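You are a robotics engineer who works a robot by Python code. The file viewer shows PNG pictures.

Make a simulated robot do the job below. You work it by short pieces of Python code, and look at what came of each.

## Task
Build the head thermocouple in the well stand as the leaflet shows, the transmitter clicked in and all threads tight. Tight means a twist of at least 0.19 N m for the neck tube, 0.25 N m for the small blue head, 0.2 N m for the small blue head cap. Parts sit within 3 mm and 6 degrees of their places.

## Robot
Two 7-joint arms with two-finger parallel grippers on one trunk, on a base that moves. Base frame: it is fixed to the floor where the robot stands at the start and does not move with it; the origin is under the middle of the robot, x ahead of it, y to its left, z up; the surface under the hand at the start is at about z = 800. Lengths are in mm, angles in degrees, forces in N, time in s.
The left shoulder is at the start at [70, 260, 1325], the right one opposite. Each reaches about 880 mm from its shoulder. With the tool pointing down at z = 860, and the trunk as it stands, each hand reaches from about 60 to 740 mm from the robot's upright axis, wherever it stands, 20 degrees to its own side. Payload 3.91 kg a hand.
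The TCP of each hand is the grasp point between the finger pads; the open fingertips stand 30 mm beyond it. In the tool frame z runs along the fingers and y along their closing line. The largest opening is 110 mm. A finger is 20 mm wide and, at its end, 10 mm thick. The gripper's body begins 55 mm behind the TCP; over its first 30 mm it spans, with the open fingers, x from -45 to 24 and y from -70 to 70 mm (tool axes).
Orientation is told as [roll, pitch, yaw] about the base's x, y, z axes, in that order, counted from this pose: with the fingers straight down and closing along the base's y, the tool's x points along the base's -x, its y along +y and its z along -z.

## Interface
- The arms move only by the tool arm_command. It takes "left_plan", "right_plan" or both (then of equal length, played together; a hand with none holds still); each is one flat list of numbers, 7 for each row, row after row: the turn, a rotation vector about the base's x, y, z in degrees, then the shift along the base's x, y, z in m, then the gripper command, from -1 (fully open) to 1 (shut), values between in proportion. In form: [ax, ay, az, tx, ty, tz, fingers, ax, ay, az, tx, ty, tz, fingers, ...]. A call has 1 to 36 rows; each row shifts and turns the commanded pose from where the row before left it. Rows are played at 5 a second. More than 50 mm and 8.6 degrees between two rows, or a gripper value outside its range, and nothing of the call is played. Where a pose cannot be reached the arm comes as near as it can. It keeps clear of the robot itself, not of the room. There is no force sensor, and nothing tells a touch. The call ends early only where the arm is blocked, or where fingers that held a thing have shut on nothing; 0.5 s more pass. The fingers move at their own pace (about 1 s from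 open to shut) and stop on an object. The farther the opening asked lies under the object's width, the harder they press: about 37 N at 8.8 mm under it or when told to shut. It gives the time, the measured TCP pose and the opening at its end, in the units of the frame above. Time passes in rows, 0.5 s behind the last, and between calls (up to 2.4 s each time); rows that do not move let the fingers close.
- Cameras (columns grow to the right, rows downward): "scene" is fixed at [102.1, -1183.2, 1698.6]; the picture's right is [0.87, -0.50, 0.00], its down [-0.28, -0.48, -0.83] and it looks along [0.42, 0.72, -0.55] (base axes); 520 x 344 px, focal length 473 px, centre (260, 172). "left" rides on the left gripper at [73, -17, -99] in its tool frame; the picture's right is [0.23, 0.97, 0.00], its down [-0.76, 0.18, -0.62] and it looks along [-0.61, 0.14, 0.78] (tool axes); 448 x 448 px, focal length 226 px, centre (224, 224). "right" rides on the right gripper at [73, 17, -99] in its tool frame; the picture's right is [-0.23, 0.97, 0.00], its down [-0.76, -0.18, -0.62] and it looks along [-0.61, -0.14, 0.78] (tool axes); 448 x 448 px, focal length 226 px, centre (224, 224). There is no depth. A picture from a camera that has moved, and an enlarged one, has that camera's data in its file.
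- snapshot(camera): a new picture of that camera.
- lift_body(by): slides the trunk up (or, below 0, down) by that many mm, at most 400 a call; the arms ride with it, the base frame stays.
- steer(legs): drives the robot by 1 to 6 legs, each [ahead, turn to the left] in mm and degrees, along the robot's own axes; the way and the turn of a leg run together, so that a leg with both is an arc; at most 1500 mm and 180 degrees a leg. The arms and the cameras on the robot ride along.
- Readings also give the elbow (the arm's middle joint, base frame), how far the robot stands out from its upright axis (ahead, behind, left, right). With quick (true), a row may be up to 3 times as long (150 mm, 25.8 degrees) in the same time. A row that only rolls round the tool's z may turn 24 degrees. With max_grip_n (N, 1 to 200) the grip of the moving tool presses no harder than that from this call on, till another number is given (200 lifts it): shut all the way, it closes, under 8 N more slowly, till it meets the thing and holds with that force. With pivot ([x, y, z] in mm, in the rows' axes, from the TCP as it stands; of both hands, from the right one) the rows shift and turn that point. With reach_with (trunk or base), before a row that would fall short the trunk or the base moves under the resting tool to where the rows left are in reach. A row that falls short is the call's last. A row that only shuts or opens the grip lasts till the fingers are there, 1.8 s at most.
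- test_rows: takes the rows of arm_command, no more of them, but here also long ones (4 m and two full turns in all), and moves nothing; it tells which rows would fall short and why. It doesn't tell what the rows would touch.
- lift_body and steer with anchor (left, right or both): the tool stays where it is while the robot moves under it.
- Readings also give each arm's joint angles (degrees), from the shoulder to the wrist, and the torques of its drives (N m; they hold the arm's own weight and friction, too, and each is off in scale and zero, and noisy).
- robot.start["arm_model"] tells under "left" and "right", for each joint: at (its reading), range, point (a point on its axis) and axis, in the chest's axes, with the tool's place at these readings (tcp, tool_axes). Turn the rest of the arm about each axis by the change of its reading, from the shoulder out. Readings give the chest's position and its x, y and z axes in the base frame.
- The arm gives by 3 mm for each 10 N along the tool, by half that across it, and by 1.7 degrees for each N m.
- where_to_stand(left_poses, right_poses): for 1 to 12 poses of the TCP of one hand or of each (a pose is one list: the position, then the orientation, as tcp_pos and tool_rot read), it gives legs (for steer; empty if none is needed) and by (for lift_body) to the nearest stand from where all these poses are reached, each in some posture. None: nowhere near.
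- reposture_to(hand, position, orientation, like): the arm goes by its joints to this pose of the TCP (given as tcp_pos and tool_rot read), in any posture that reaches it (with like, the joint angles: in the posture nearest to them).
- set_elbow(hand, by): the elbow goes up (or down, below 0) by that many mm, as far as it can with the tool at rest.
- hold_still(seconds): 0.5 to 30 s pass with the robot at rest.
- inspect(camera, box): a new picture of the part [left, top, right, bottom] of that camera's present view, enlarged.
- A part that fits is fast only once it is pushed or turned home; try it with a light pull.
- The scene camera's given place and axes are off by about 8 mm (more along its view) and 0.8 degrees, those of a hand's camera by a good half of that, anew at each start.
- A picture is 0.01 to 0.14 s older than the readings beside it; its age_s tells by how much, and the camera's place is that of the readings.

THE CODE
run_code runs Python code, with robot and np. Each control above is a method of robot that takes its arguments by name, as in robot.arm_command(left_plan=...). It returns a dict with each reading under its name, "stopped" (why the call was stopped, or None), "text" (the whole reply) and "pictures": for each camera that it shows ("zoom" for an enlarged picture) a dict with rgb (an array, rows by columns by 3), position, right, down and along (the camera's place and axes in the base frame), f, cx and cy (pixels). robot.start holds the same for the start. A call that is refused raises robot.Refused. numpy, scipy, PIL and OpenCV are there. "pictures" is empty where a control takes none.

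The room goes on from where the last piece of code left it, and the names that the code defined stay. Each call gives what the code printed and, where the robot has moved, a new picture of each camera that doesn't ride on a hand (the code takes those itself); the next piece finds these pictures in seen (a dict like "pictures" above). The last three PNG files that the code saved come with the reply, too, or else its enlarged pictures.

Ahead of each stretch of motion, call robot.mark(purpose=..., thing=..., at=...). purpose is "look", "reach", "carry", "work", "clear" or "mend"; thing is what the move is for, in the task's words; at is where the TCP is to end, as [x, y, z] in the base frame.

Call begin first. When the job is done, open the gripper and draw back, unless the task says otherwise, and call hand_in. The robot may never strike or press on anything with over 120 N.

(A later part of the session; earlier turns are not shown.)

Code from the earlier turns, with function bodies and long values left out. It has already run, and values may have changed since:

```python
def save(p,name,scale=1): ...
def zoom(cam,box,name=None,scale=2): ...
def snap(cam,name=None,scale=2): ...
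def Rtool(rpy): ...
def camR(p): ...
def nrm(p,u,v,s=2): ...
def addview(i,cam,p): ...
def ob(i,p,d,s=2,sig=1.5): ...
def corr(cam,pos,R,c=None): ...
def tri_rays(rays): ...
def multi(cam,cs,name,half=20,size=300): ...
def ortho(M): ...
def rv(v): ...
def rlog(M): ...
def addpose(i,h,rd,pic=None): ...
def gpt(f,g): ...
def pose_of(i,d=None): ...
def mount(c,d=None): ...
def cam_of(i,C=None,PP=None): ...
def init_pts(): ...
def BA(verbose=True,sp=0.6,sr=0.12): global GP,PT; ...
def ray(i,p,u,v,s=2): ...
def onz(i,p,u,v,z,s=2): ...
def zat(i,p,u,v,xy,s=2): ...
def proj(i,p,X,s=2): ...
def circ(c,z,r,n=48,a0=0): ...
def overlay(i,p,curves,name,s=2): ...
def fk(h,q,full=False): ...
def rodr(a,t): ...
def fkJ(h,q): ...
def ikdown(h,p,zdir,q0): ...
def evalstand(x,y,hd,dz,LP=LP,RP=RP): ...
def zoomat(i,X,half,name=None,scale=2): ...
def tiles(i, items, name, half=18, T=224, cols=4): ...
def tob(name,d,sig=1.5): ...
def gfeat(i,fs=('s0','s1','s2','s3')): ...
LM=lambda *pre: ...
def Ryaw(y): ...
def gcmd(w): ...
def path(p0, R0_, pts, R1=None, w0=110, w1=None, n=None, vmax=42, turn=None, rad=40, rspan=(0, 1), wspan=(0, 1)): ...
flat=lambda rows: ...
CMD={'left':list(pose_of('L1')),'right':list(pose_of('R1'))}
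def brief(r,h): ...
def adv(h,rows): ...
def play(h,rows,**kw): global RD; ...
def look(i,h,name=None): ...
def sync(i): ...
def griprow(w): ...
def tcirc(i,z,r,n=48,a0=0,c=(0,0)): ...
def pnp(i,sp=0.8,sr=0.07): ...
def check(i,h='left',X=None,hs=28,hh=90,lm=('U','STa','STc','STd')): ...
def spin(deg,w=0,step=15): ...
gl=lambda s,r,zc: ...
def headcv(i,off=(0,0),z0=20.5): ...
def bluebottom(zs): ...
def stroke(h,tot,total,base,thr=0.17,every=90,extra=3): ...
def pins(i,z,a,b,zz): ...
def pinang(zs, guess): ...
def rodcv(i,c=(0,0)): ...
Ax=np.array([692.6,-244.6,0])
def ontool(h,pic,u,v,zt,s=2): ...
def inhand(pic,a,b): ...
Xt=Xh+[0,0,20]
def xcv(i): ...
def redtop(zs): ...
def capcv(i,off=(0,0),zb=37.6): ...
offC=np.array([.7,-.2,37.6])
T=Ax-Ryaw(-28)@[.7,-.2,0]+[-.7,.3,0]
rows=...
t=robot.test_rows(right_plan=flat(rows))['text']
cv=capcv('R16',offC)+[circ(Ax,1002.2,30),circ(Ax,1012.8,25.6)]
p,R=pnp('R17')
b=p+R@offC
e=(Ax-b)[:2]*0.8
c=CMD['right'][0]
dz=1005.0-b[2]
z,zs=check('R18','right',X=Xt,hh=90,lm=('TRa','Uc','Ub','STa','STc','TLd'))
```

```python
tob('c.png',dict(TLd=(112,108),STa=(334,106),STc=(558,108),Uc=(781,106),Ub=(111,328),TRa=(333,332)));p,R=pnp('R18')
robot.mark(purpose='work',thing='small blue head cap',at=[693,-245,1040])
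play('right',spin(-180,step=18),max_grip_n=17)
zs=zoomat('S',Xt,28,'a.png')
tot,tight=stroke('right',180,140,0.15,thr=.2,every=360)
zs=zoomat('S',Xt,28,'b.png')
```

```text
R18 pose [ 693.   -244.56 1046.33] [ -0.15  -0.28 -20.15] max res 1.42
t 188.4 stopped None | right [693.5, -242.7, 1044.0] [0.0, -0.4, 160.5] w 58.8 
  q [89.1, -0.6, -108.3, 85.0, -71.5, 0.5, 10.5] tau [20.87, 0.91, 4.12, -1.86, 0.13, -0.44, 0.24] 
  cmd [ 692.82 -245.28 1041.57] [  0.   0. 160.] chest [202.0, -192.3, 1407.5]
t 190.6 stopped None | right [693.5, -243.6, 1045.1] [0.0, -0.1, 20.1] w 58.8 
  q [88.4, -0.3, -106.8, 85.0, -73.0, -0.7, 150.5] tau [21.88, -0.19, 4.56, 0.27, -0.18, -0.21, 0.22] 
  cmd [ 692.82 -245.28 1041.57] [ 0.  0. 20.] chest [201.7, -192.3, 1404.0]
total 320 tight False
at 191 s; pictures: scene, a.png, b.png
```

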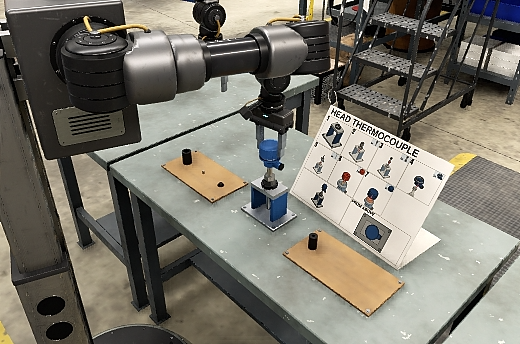

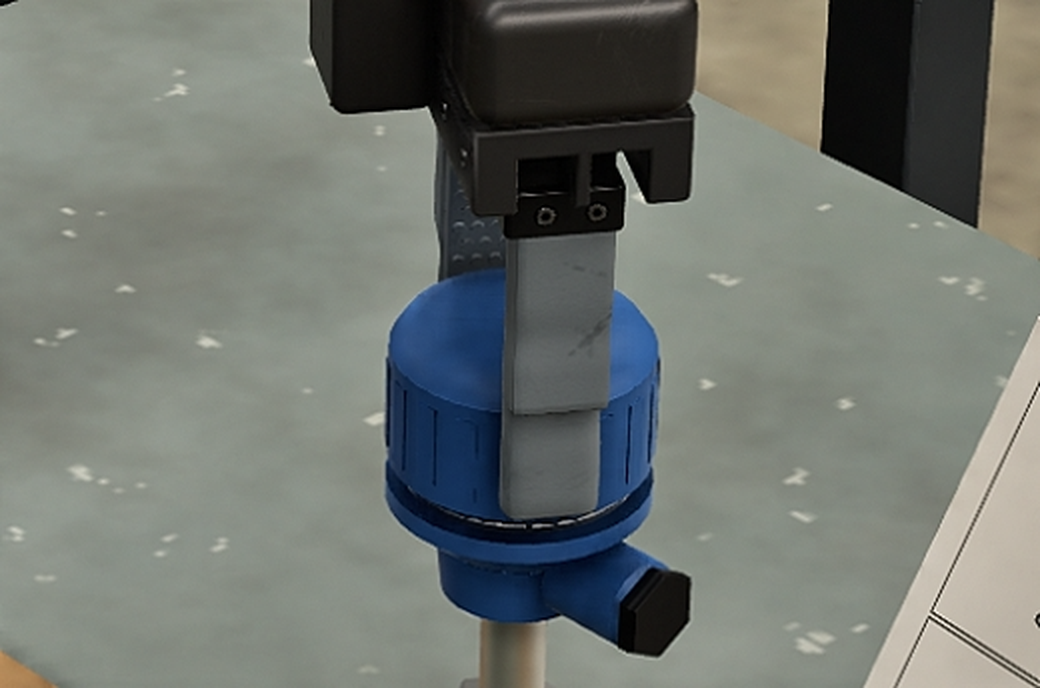

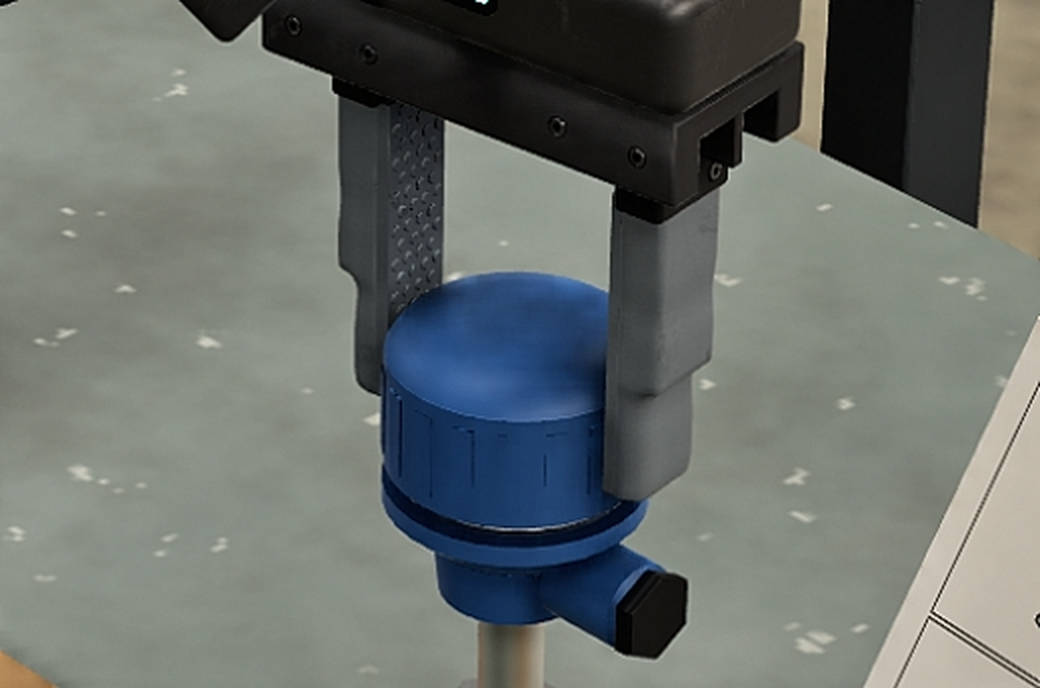

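```python
rows=np.vstack([griprow(76),spin(320,76,22),griprow(0),[[0,0,-5,0,0,-.0013,1]]])
play('right',rows);tot+=5
tot,tight=stroke('right',tot,320,0.17,thr=.2,every=180)
zs=zoomat('S',Xt,28,'b.png')
```

```text
t 196.8 stopped None | right [693.0, -244.7, 1043.4] [-0.1, -0.1, -25.0] w 58.5 
  q [101.0, -7.1, -130.1, 89.3, -49.0, 10.8, -153.3] tau [21.49, 2.26, 3.7, -2.74, -0.05, -0.37, 0.08] 
  cmd [ 692.82 -245.28 1040.27] [  0.   0. -25.] chest [201.7, -191.5, 1406.6]
t 198.0 stopped None | right [693.3, -244.8, 1043.2] [-0.3, -0.1, -62.8] w 58.5 
  q [97.2, -4.6, -123.3, 87.7, -56.7, 8.1, -119.5] tau [21.8, 0.93, 4.26, -2.94, -0.29, -0.4, 0.18] 
  cmd [ 692.82 -245.28 1040.27] [  0.   0. -63.] chest [201.5, -191.6, 1406.7]
t 200.6 stopped None | right [693.0, -243.5, 1042.6] [0.0, -0.3, 117.0] w 58.3 
  q [90.4, -1.0, -110.6, 85.7, -69.3, 1.6, 54.9] tau [22.35, -1.01, 6.28, -1.16, 0.48, -0.53, 0.22] 
  cmd [ 692.82 -245.28 1040.27] [  0.   0. 117.] chest [201.3, -191.6, 1402.8]
t 202.5 stopped None | right [692.6, -243.9, 1041.7] [0.0, 0.0, 15.1] w 58.3 
  q [88.9, -0.6, -107.8, 85.2, -72.2, -0.2, 155.9] tau [23.51, -0.7, 6.88, -0.99, 0.43, -0.48, 0.13] 
  cmd [ 692.82 -245.28 1040.27] [ 0.  0. 15.] chest [202.1, -192.9, 1400.8]
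total 645 tight False
at 202 s; pictures: scene, b.png
```

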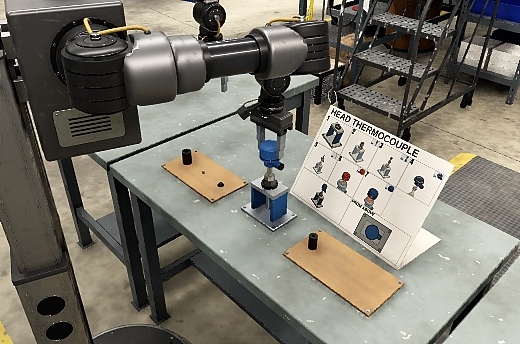

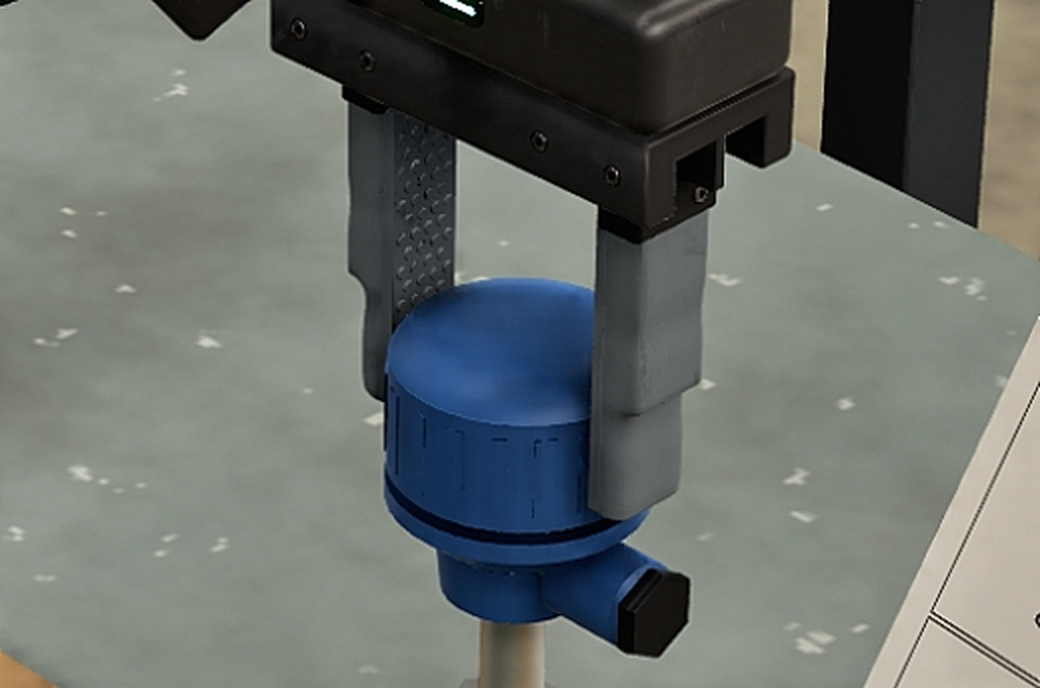

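```python
rows=np.vstack([griprow(76),spin(320,76,22),griprow(0),[[0,0,-5,0,0,-.0015,1]]])
play('right',rows);tot+=5
tot,tight=stroke('right',tot,318,0.17,thr=.2,every=180)
zs=zoomat('S',Xt,28,'b.png')
```

```text
t 208.7 stopped None | right [692.8, -243.8, 1041.9] [-0.1, -0.4, -29.7] w 58.3 
  q [101.3, -7.1, -129.8, 89.6, -49.1, 10.7, -148.4] tau [20.94, 2.36, 4.36, -0.91, 0.58, 0.04, 0.08] 
  cmd [ 692.82 -245.28 1038.77] [  0.   0. -30.] chest [203.2, -192.7, 1402.7]
t 210.3 stopped None | right [692.4, -244.2, 1041.6] [-0.2, -0.3, -103.0] w 58.3 
  q [93.9, -2.7, -116.8, 86.6, -63.6, 5.2, -82.3] tau [23.24, 0.29, 6.26, -1.93, 0.23, -0.33, 0.23] 
  cmd [ 692.82 -245.28 1038.77] [   0.    0. -103.] chest [203.1, -192.7, 1402.6]
t 212.9 stopped None | right [693.3, -244.7, 1040.6] [0.4, -0.4, 76.9] w 58.3 
  q [89.0, -0.3, -108.6, 85.3, -70.9, 0.1, 94.1] tau [23.85, 0.2, 6.07, -1.04, -0.39, -0.57, 0.09] 
  cmd [ 692.82 -245.28 1038.77] [ 0.  0. 77.] chest [203.1, -192.9, 1402.5]
t 214.4 stopped None | right [693.0, -245.1, 1039.7] [0.1, -0.2, 12.0] w 58.3 
  q [87.0, 0.2, -105.1, 84.7, -74.3, -2.3, 157.7] tau [25.74, 0.44, 5.69, -0.69, -0.42, -0.41, 0.22] 
  cmd [ 692.82 -245.28 1038.77] [ 0.  0. 12.] chest [202.0, -193.1, 1401.9]
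total 968 tight False
at 214 s; pictures: scene, b.png
```

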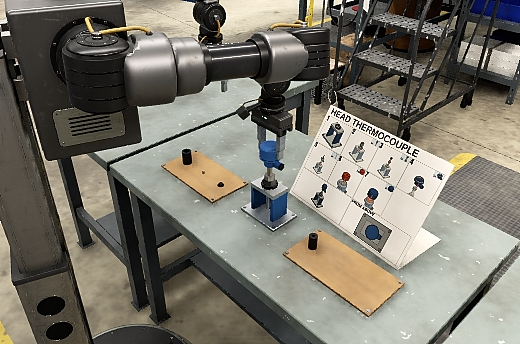

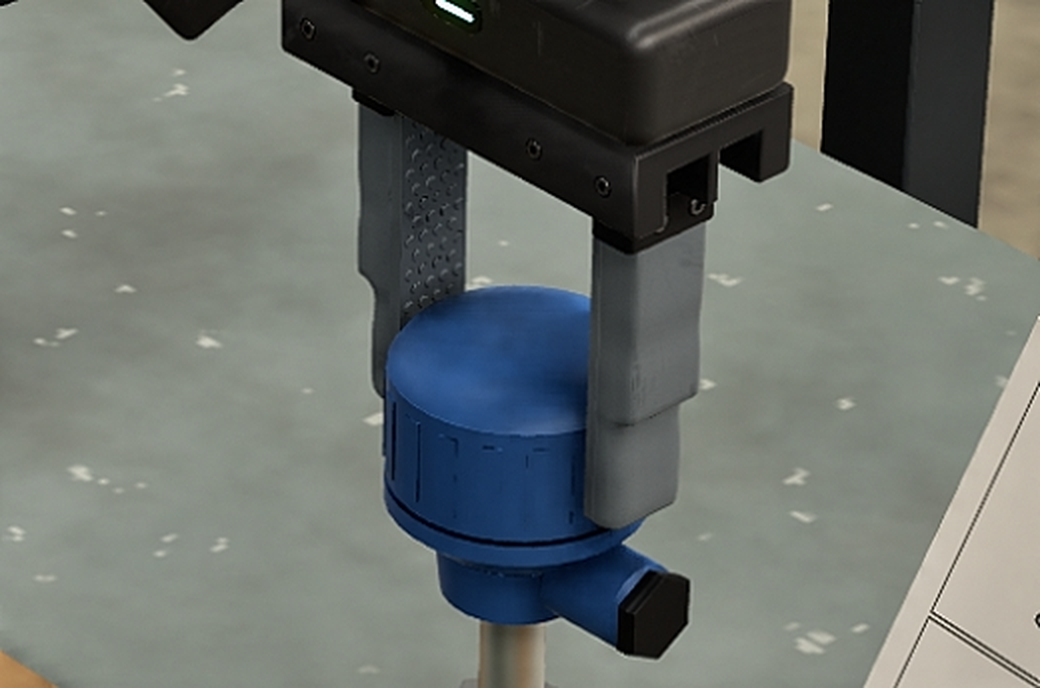

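```python
rows=np.vstack([griprow(76),spin(175,76,22),griprow(0),[[0,0,-5,0,0,-.0012,1]],spin(-90,step=18)])
r=play('right',rows,max_grip_n=21);tot+=95
for k in range(8):
    if r['stopped'] or abs(r['right_joint torques'][6]-0.16)>0.26: break
    r=play('right',spin(-7));tot+=7
print(tot)
zs=zoomat('S',Xt,28,'b.png')
```

```text
t 220.3 stopped None | right [692.6, -245.4, 1040.9] [0.3, -0.4, 92.1] w 58.6 
  q [89.2, -0.4, -108.9, 85.3, -70.6, 0.6, 78.9] tau [23.01, 1.72, 5.75, -1.29, -0.54, -0.54, 0.43] 
  cmd [ 692.82 -245.28 1037.57] [ 0.  0. 92.] chest [201.6, -192.8, 1402.0]
1063
at 220 s; pictures: scene, b.png
```

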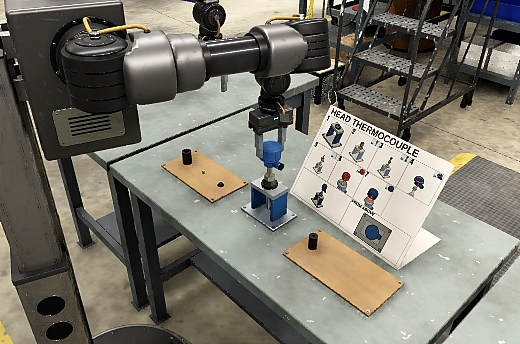

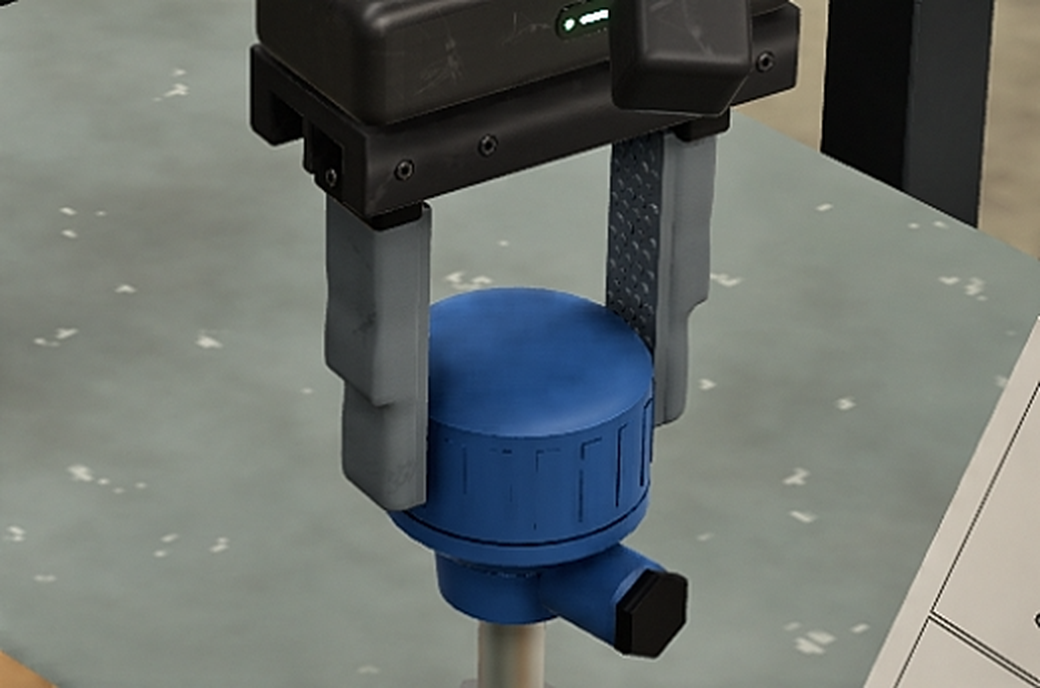

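```python
def glandu(zs):
    im=np.asarray(zs['rgb']).astype(float)[275:335,295:360];m=(im.max(2)<45)&(im[...,2]-im[...,0]<12);v,u=np.nonzero(m);return u.mean()+295,v.mean()+275
print(glandu(zs))
for k in range(3):
    r=play('right',spin(-6),max_grip_n=26);tot+=6;zs=zoomat('S',Xt,28,'b.png');print(tot,glandu(zs))
    if r['stopped'] or r['right_joint torques'][6]>0.53: break
```

```text
(np.float64(325.16947723440137), np.float64(306.68296795952784))
t 220.9 stopped None | right [692.5, -245.4, 1040.9] [0.2, -0.3, 86.5] w 58.3 
  q [88.6, -0.3, -107.9, 85.1, -71.5, -0.2, 84.2] tau [23.08, 1.7, 5.11, -1.89, -0.52, -0.72, 0.34] 
  cmd [ 692.82 -245.28 1037.57] [ 0.  0. 86.] chest [201.5, -192.1, 1402.8]
1069 (np.float64(325.47033898305085), np.float64(306.93728813559323))
t 221.6 stopped None | right [692.6, -245.5, 1040.9] [0.3, -0.5, 80.5] w 58.3 
  q [89.5, -0.4, -108.9, 85.7, -70.6, 0.6, 90.7] tau [23.07, 1.35, 5.05, -1.86, -0.48, -0.53, 0.49] 
  cmd [ 692.82 -245.28 1037.57] [ 0.  0. 80.] chest [201.4, -192.3, 1399.6]
1075 (np.float64(325.0067624683009), np.float64(306.9323753169907))
t 222.1 stopped None | right [692.5, -245.5, 1040.8] [0.1, -0.4, 74.7] w 58.3 
  q [88.9, -0.2, -107.8, 85.6, -71.7, -0.2, 96.4] tau [22.53, 1.22, 5.03, -0.98, -0.59, -0.38, 0.48] 
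  cmd [ 692.82 -245.28 1037.57] [ 0.  0. 74.] chest [201.7, -192.6, 1399.7]
1081 (np.float64(325.0610687022901), np.float64(307.01102629346906))
at 222 s; pictures: scene, b.png
```

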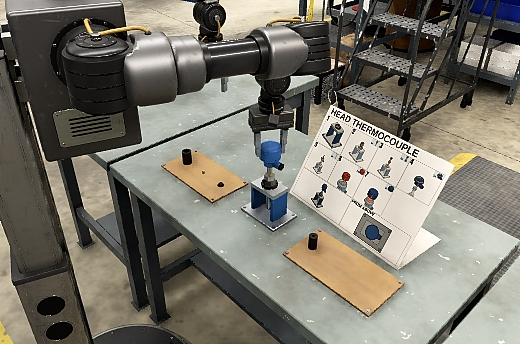

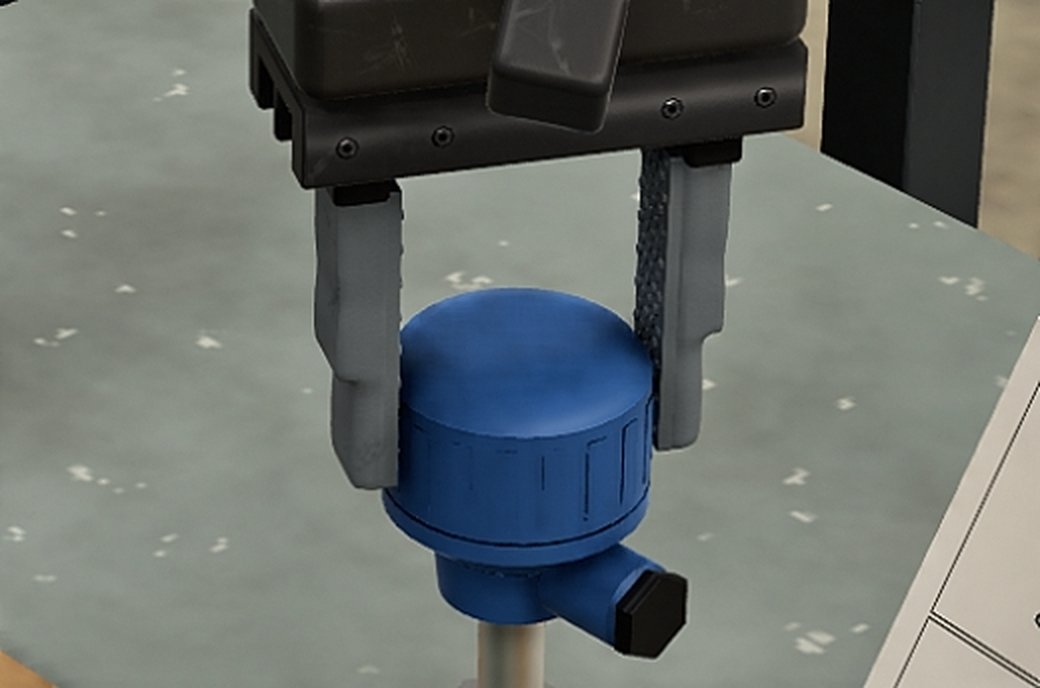

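```python
r=play('right',spin(-5));zs=zoomat('S',Xt,28,'b.png');print(glandu(zs))
```

```text
t 222.7 stopped None | right [691.9, -245.3, 1040.1] [0.1, -0.3, 70.2] w 58.6 
  q [89.1, -0.6, -109.6, 85.5, -70.0, 0.0, 101.3] tau [22.37, 0.18, 6.13, -0.85, 0.07, -0.04, 0.92] 
  cmd [ 692.82 -245.28 1037.57] [ 0.  0. 69.] chest [202.2, -192.7, 1405.8]
(np.float64(325.00084602368867), np.float64(306.9424703891709))
at 223 s; pictures: scene, b.png
```

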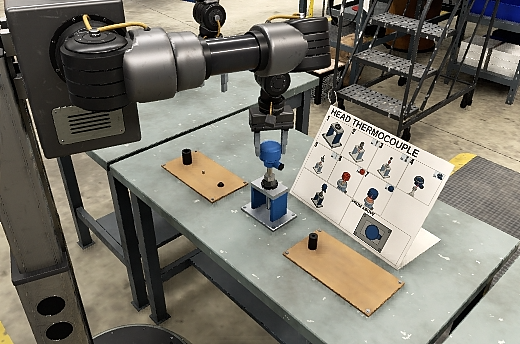

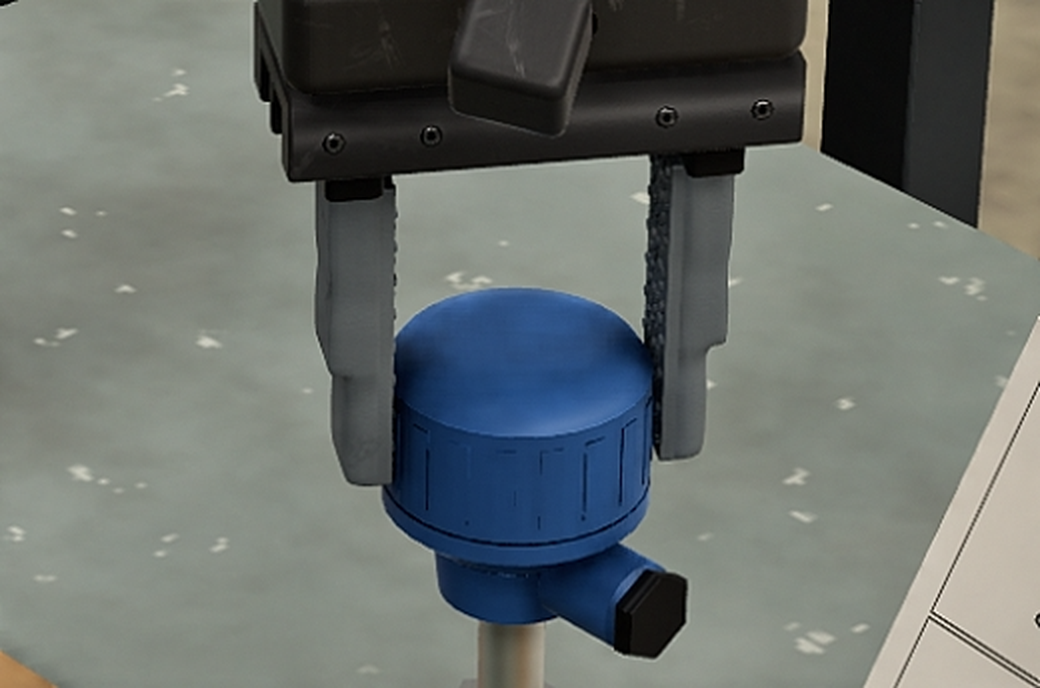

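```python
robot.mark(purpose='clear',thing='small blue head cap',at=[680,-300,1190])
p=CMD['right'][0]
play('right',np.vstack([griprow(84),path(*CMD['right'],[[p[0],p[1],1120],[680,-300,1190]],None,84,110,vmax=34)]),max_grip_n=200)
look('R19','right');z=zoomat('R19',[Ax[0],Ax[1],960],60);tiles('R19',LM('TRa','U','ST','TLd','TLc'),'c.png');zs=zoomat('S',[Ax[0],Ax[1],930],50)
def glcv(az):
    a=np.radians(az);e=np.array([np.cos(a),np.sin(a),0]);n=np.array([-e[1],e[0],0])
    return np.array([[Ax[0],Ax[1],986.2]+e*45+10*np.cos(t)*n+10*np.sin(t)*np.array([0,0,1]) for t in np.linspace(0,2*np.pi,30)])
cv=[glcv(-77.3),circ(Ax,1030.3,30)]
overlay('R19',z,cv,'a.png');overlay('S',zs,cv,'b.png');print(bluebottom(zoomat('S',Xt,28)))
```

```text
t 225.6 stopped None | right [681.2, -299.9, 1191.8] [0.0, 0.0, 69.1] w 109.1 
  q [112.1, 8.5, -110.8, 103.7, -68.0, 16.5, 110.5] tau [21.88, 0.93, 6.14, -2.63, -0.02, -0.13, 0.1] 
  cmd [ 680. -300. 1190.] [ 0.  0. 69.] chest [202.5, -192.2, 1402.7]
R19 tcp [ 681.2 -299.9 1191.8] by cam [ 680.47 -302.06 1191.72]
c.png [('TLc', (112, 112)), ('TLd', (336, 112)), ('STa', (560, 112)), ('STc', (784, 112)), ('STd', (112, 336)), ('Uc', (336, 336)), ('Ud', (560, 336)), ('Ub', (784, 336)), ('TRa', (112, 560))]
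973.1439555005494
at 226 s; pictures: scene, c.png, a.png, b.png
```

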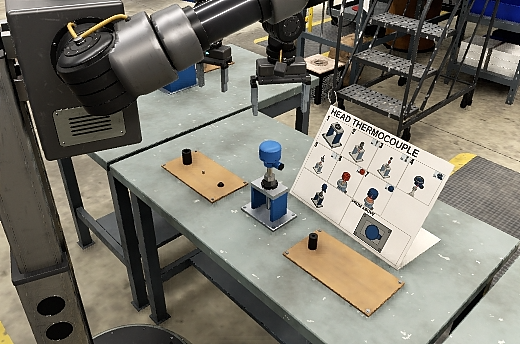

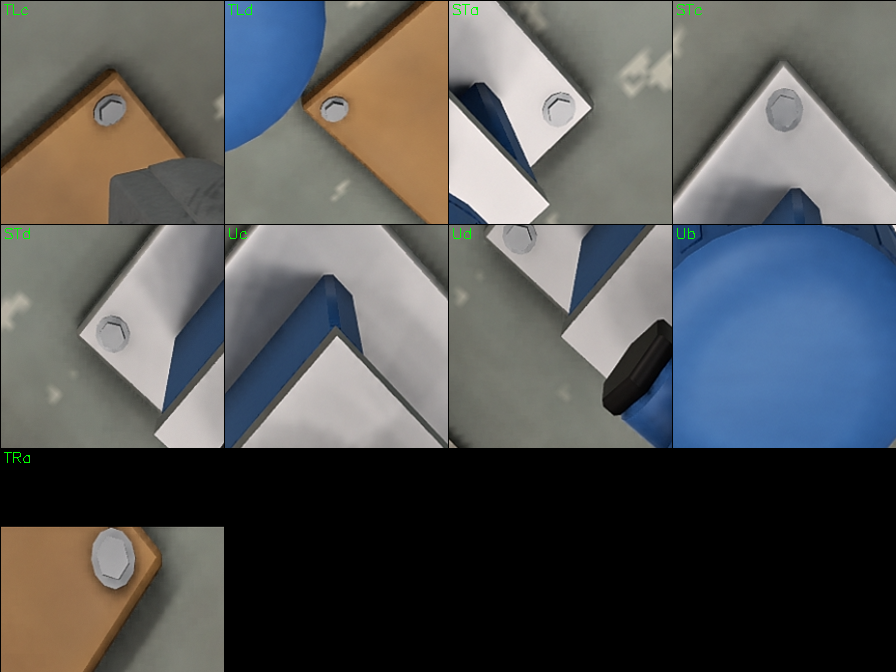

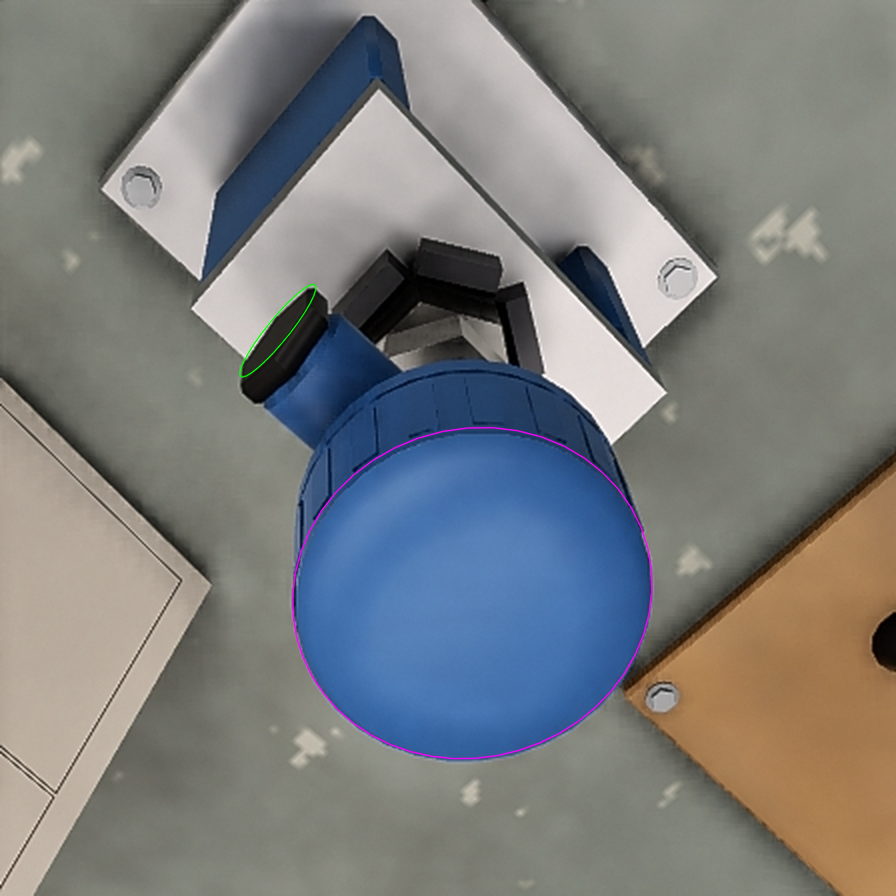

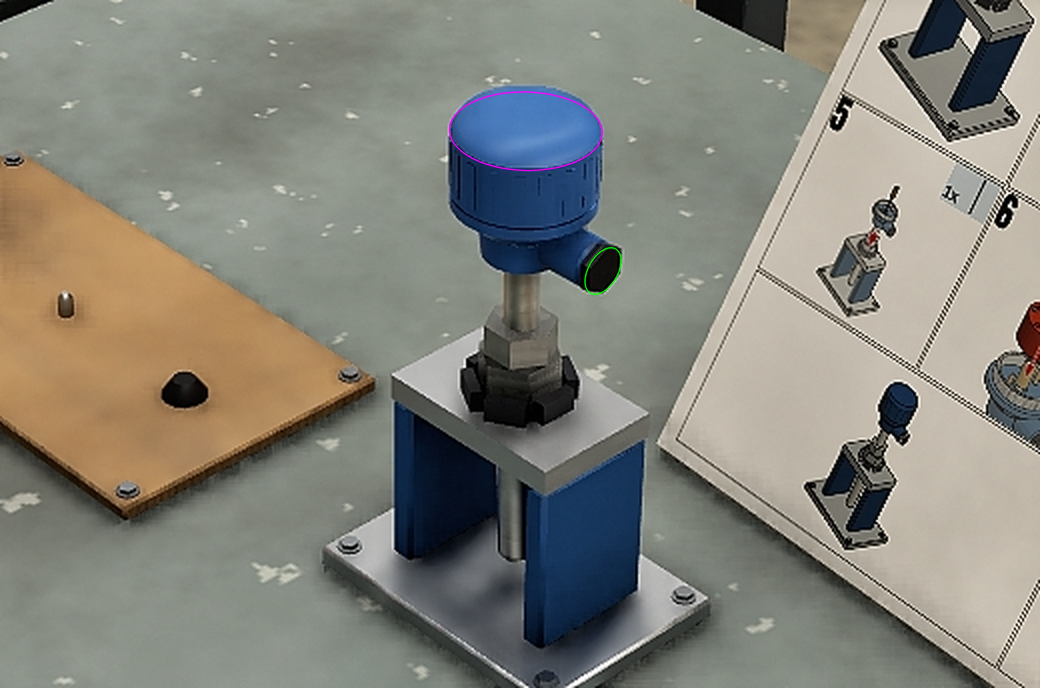

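Request:
hand_in()

```text
Handed in.
```

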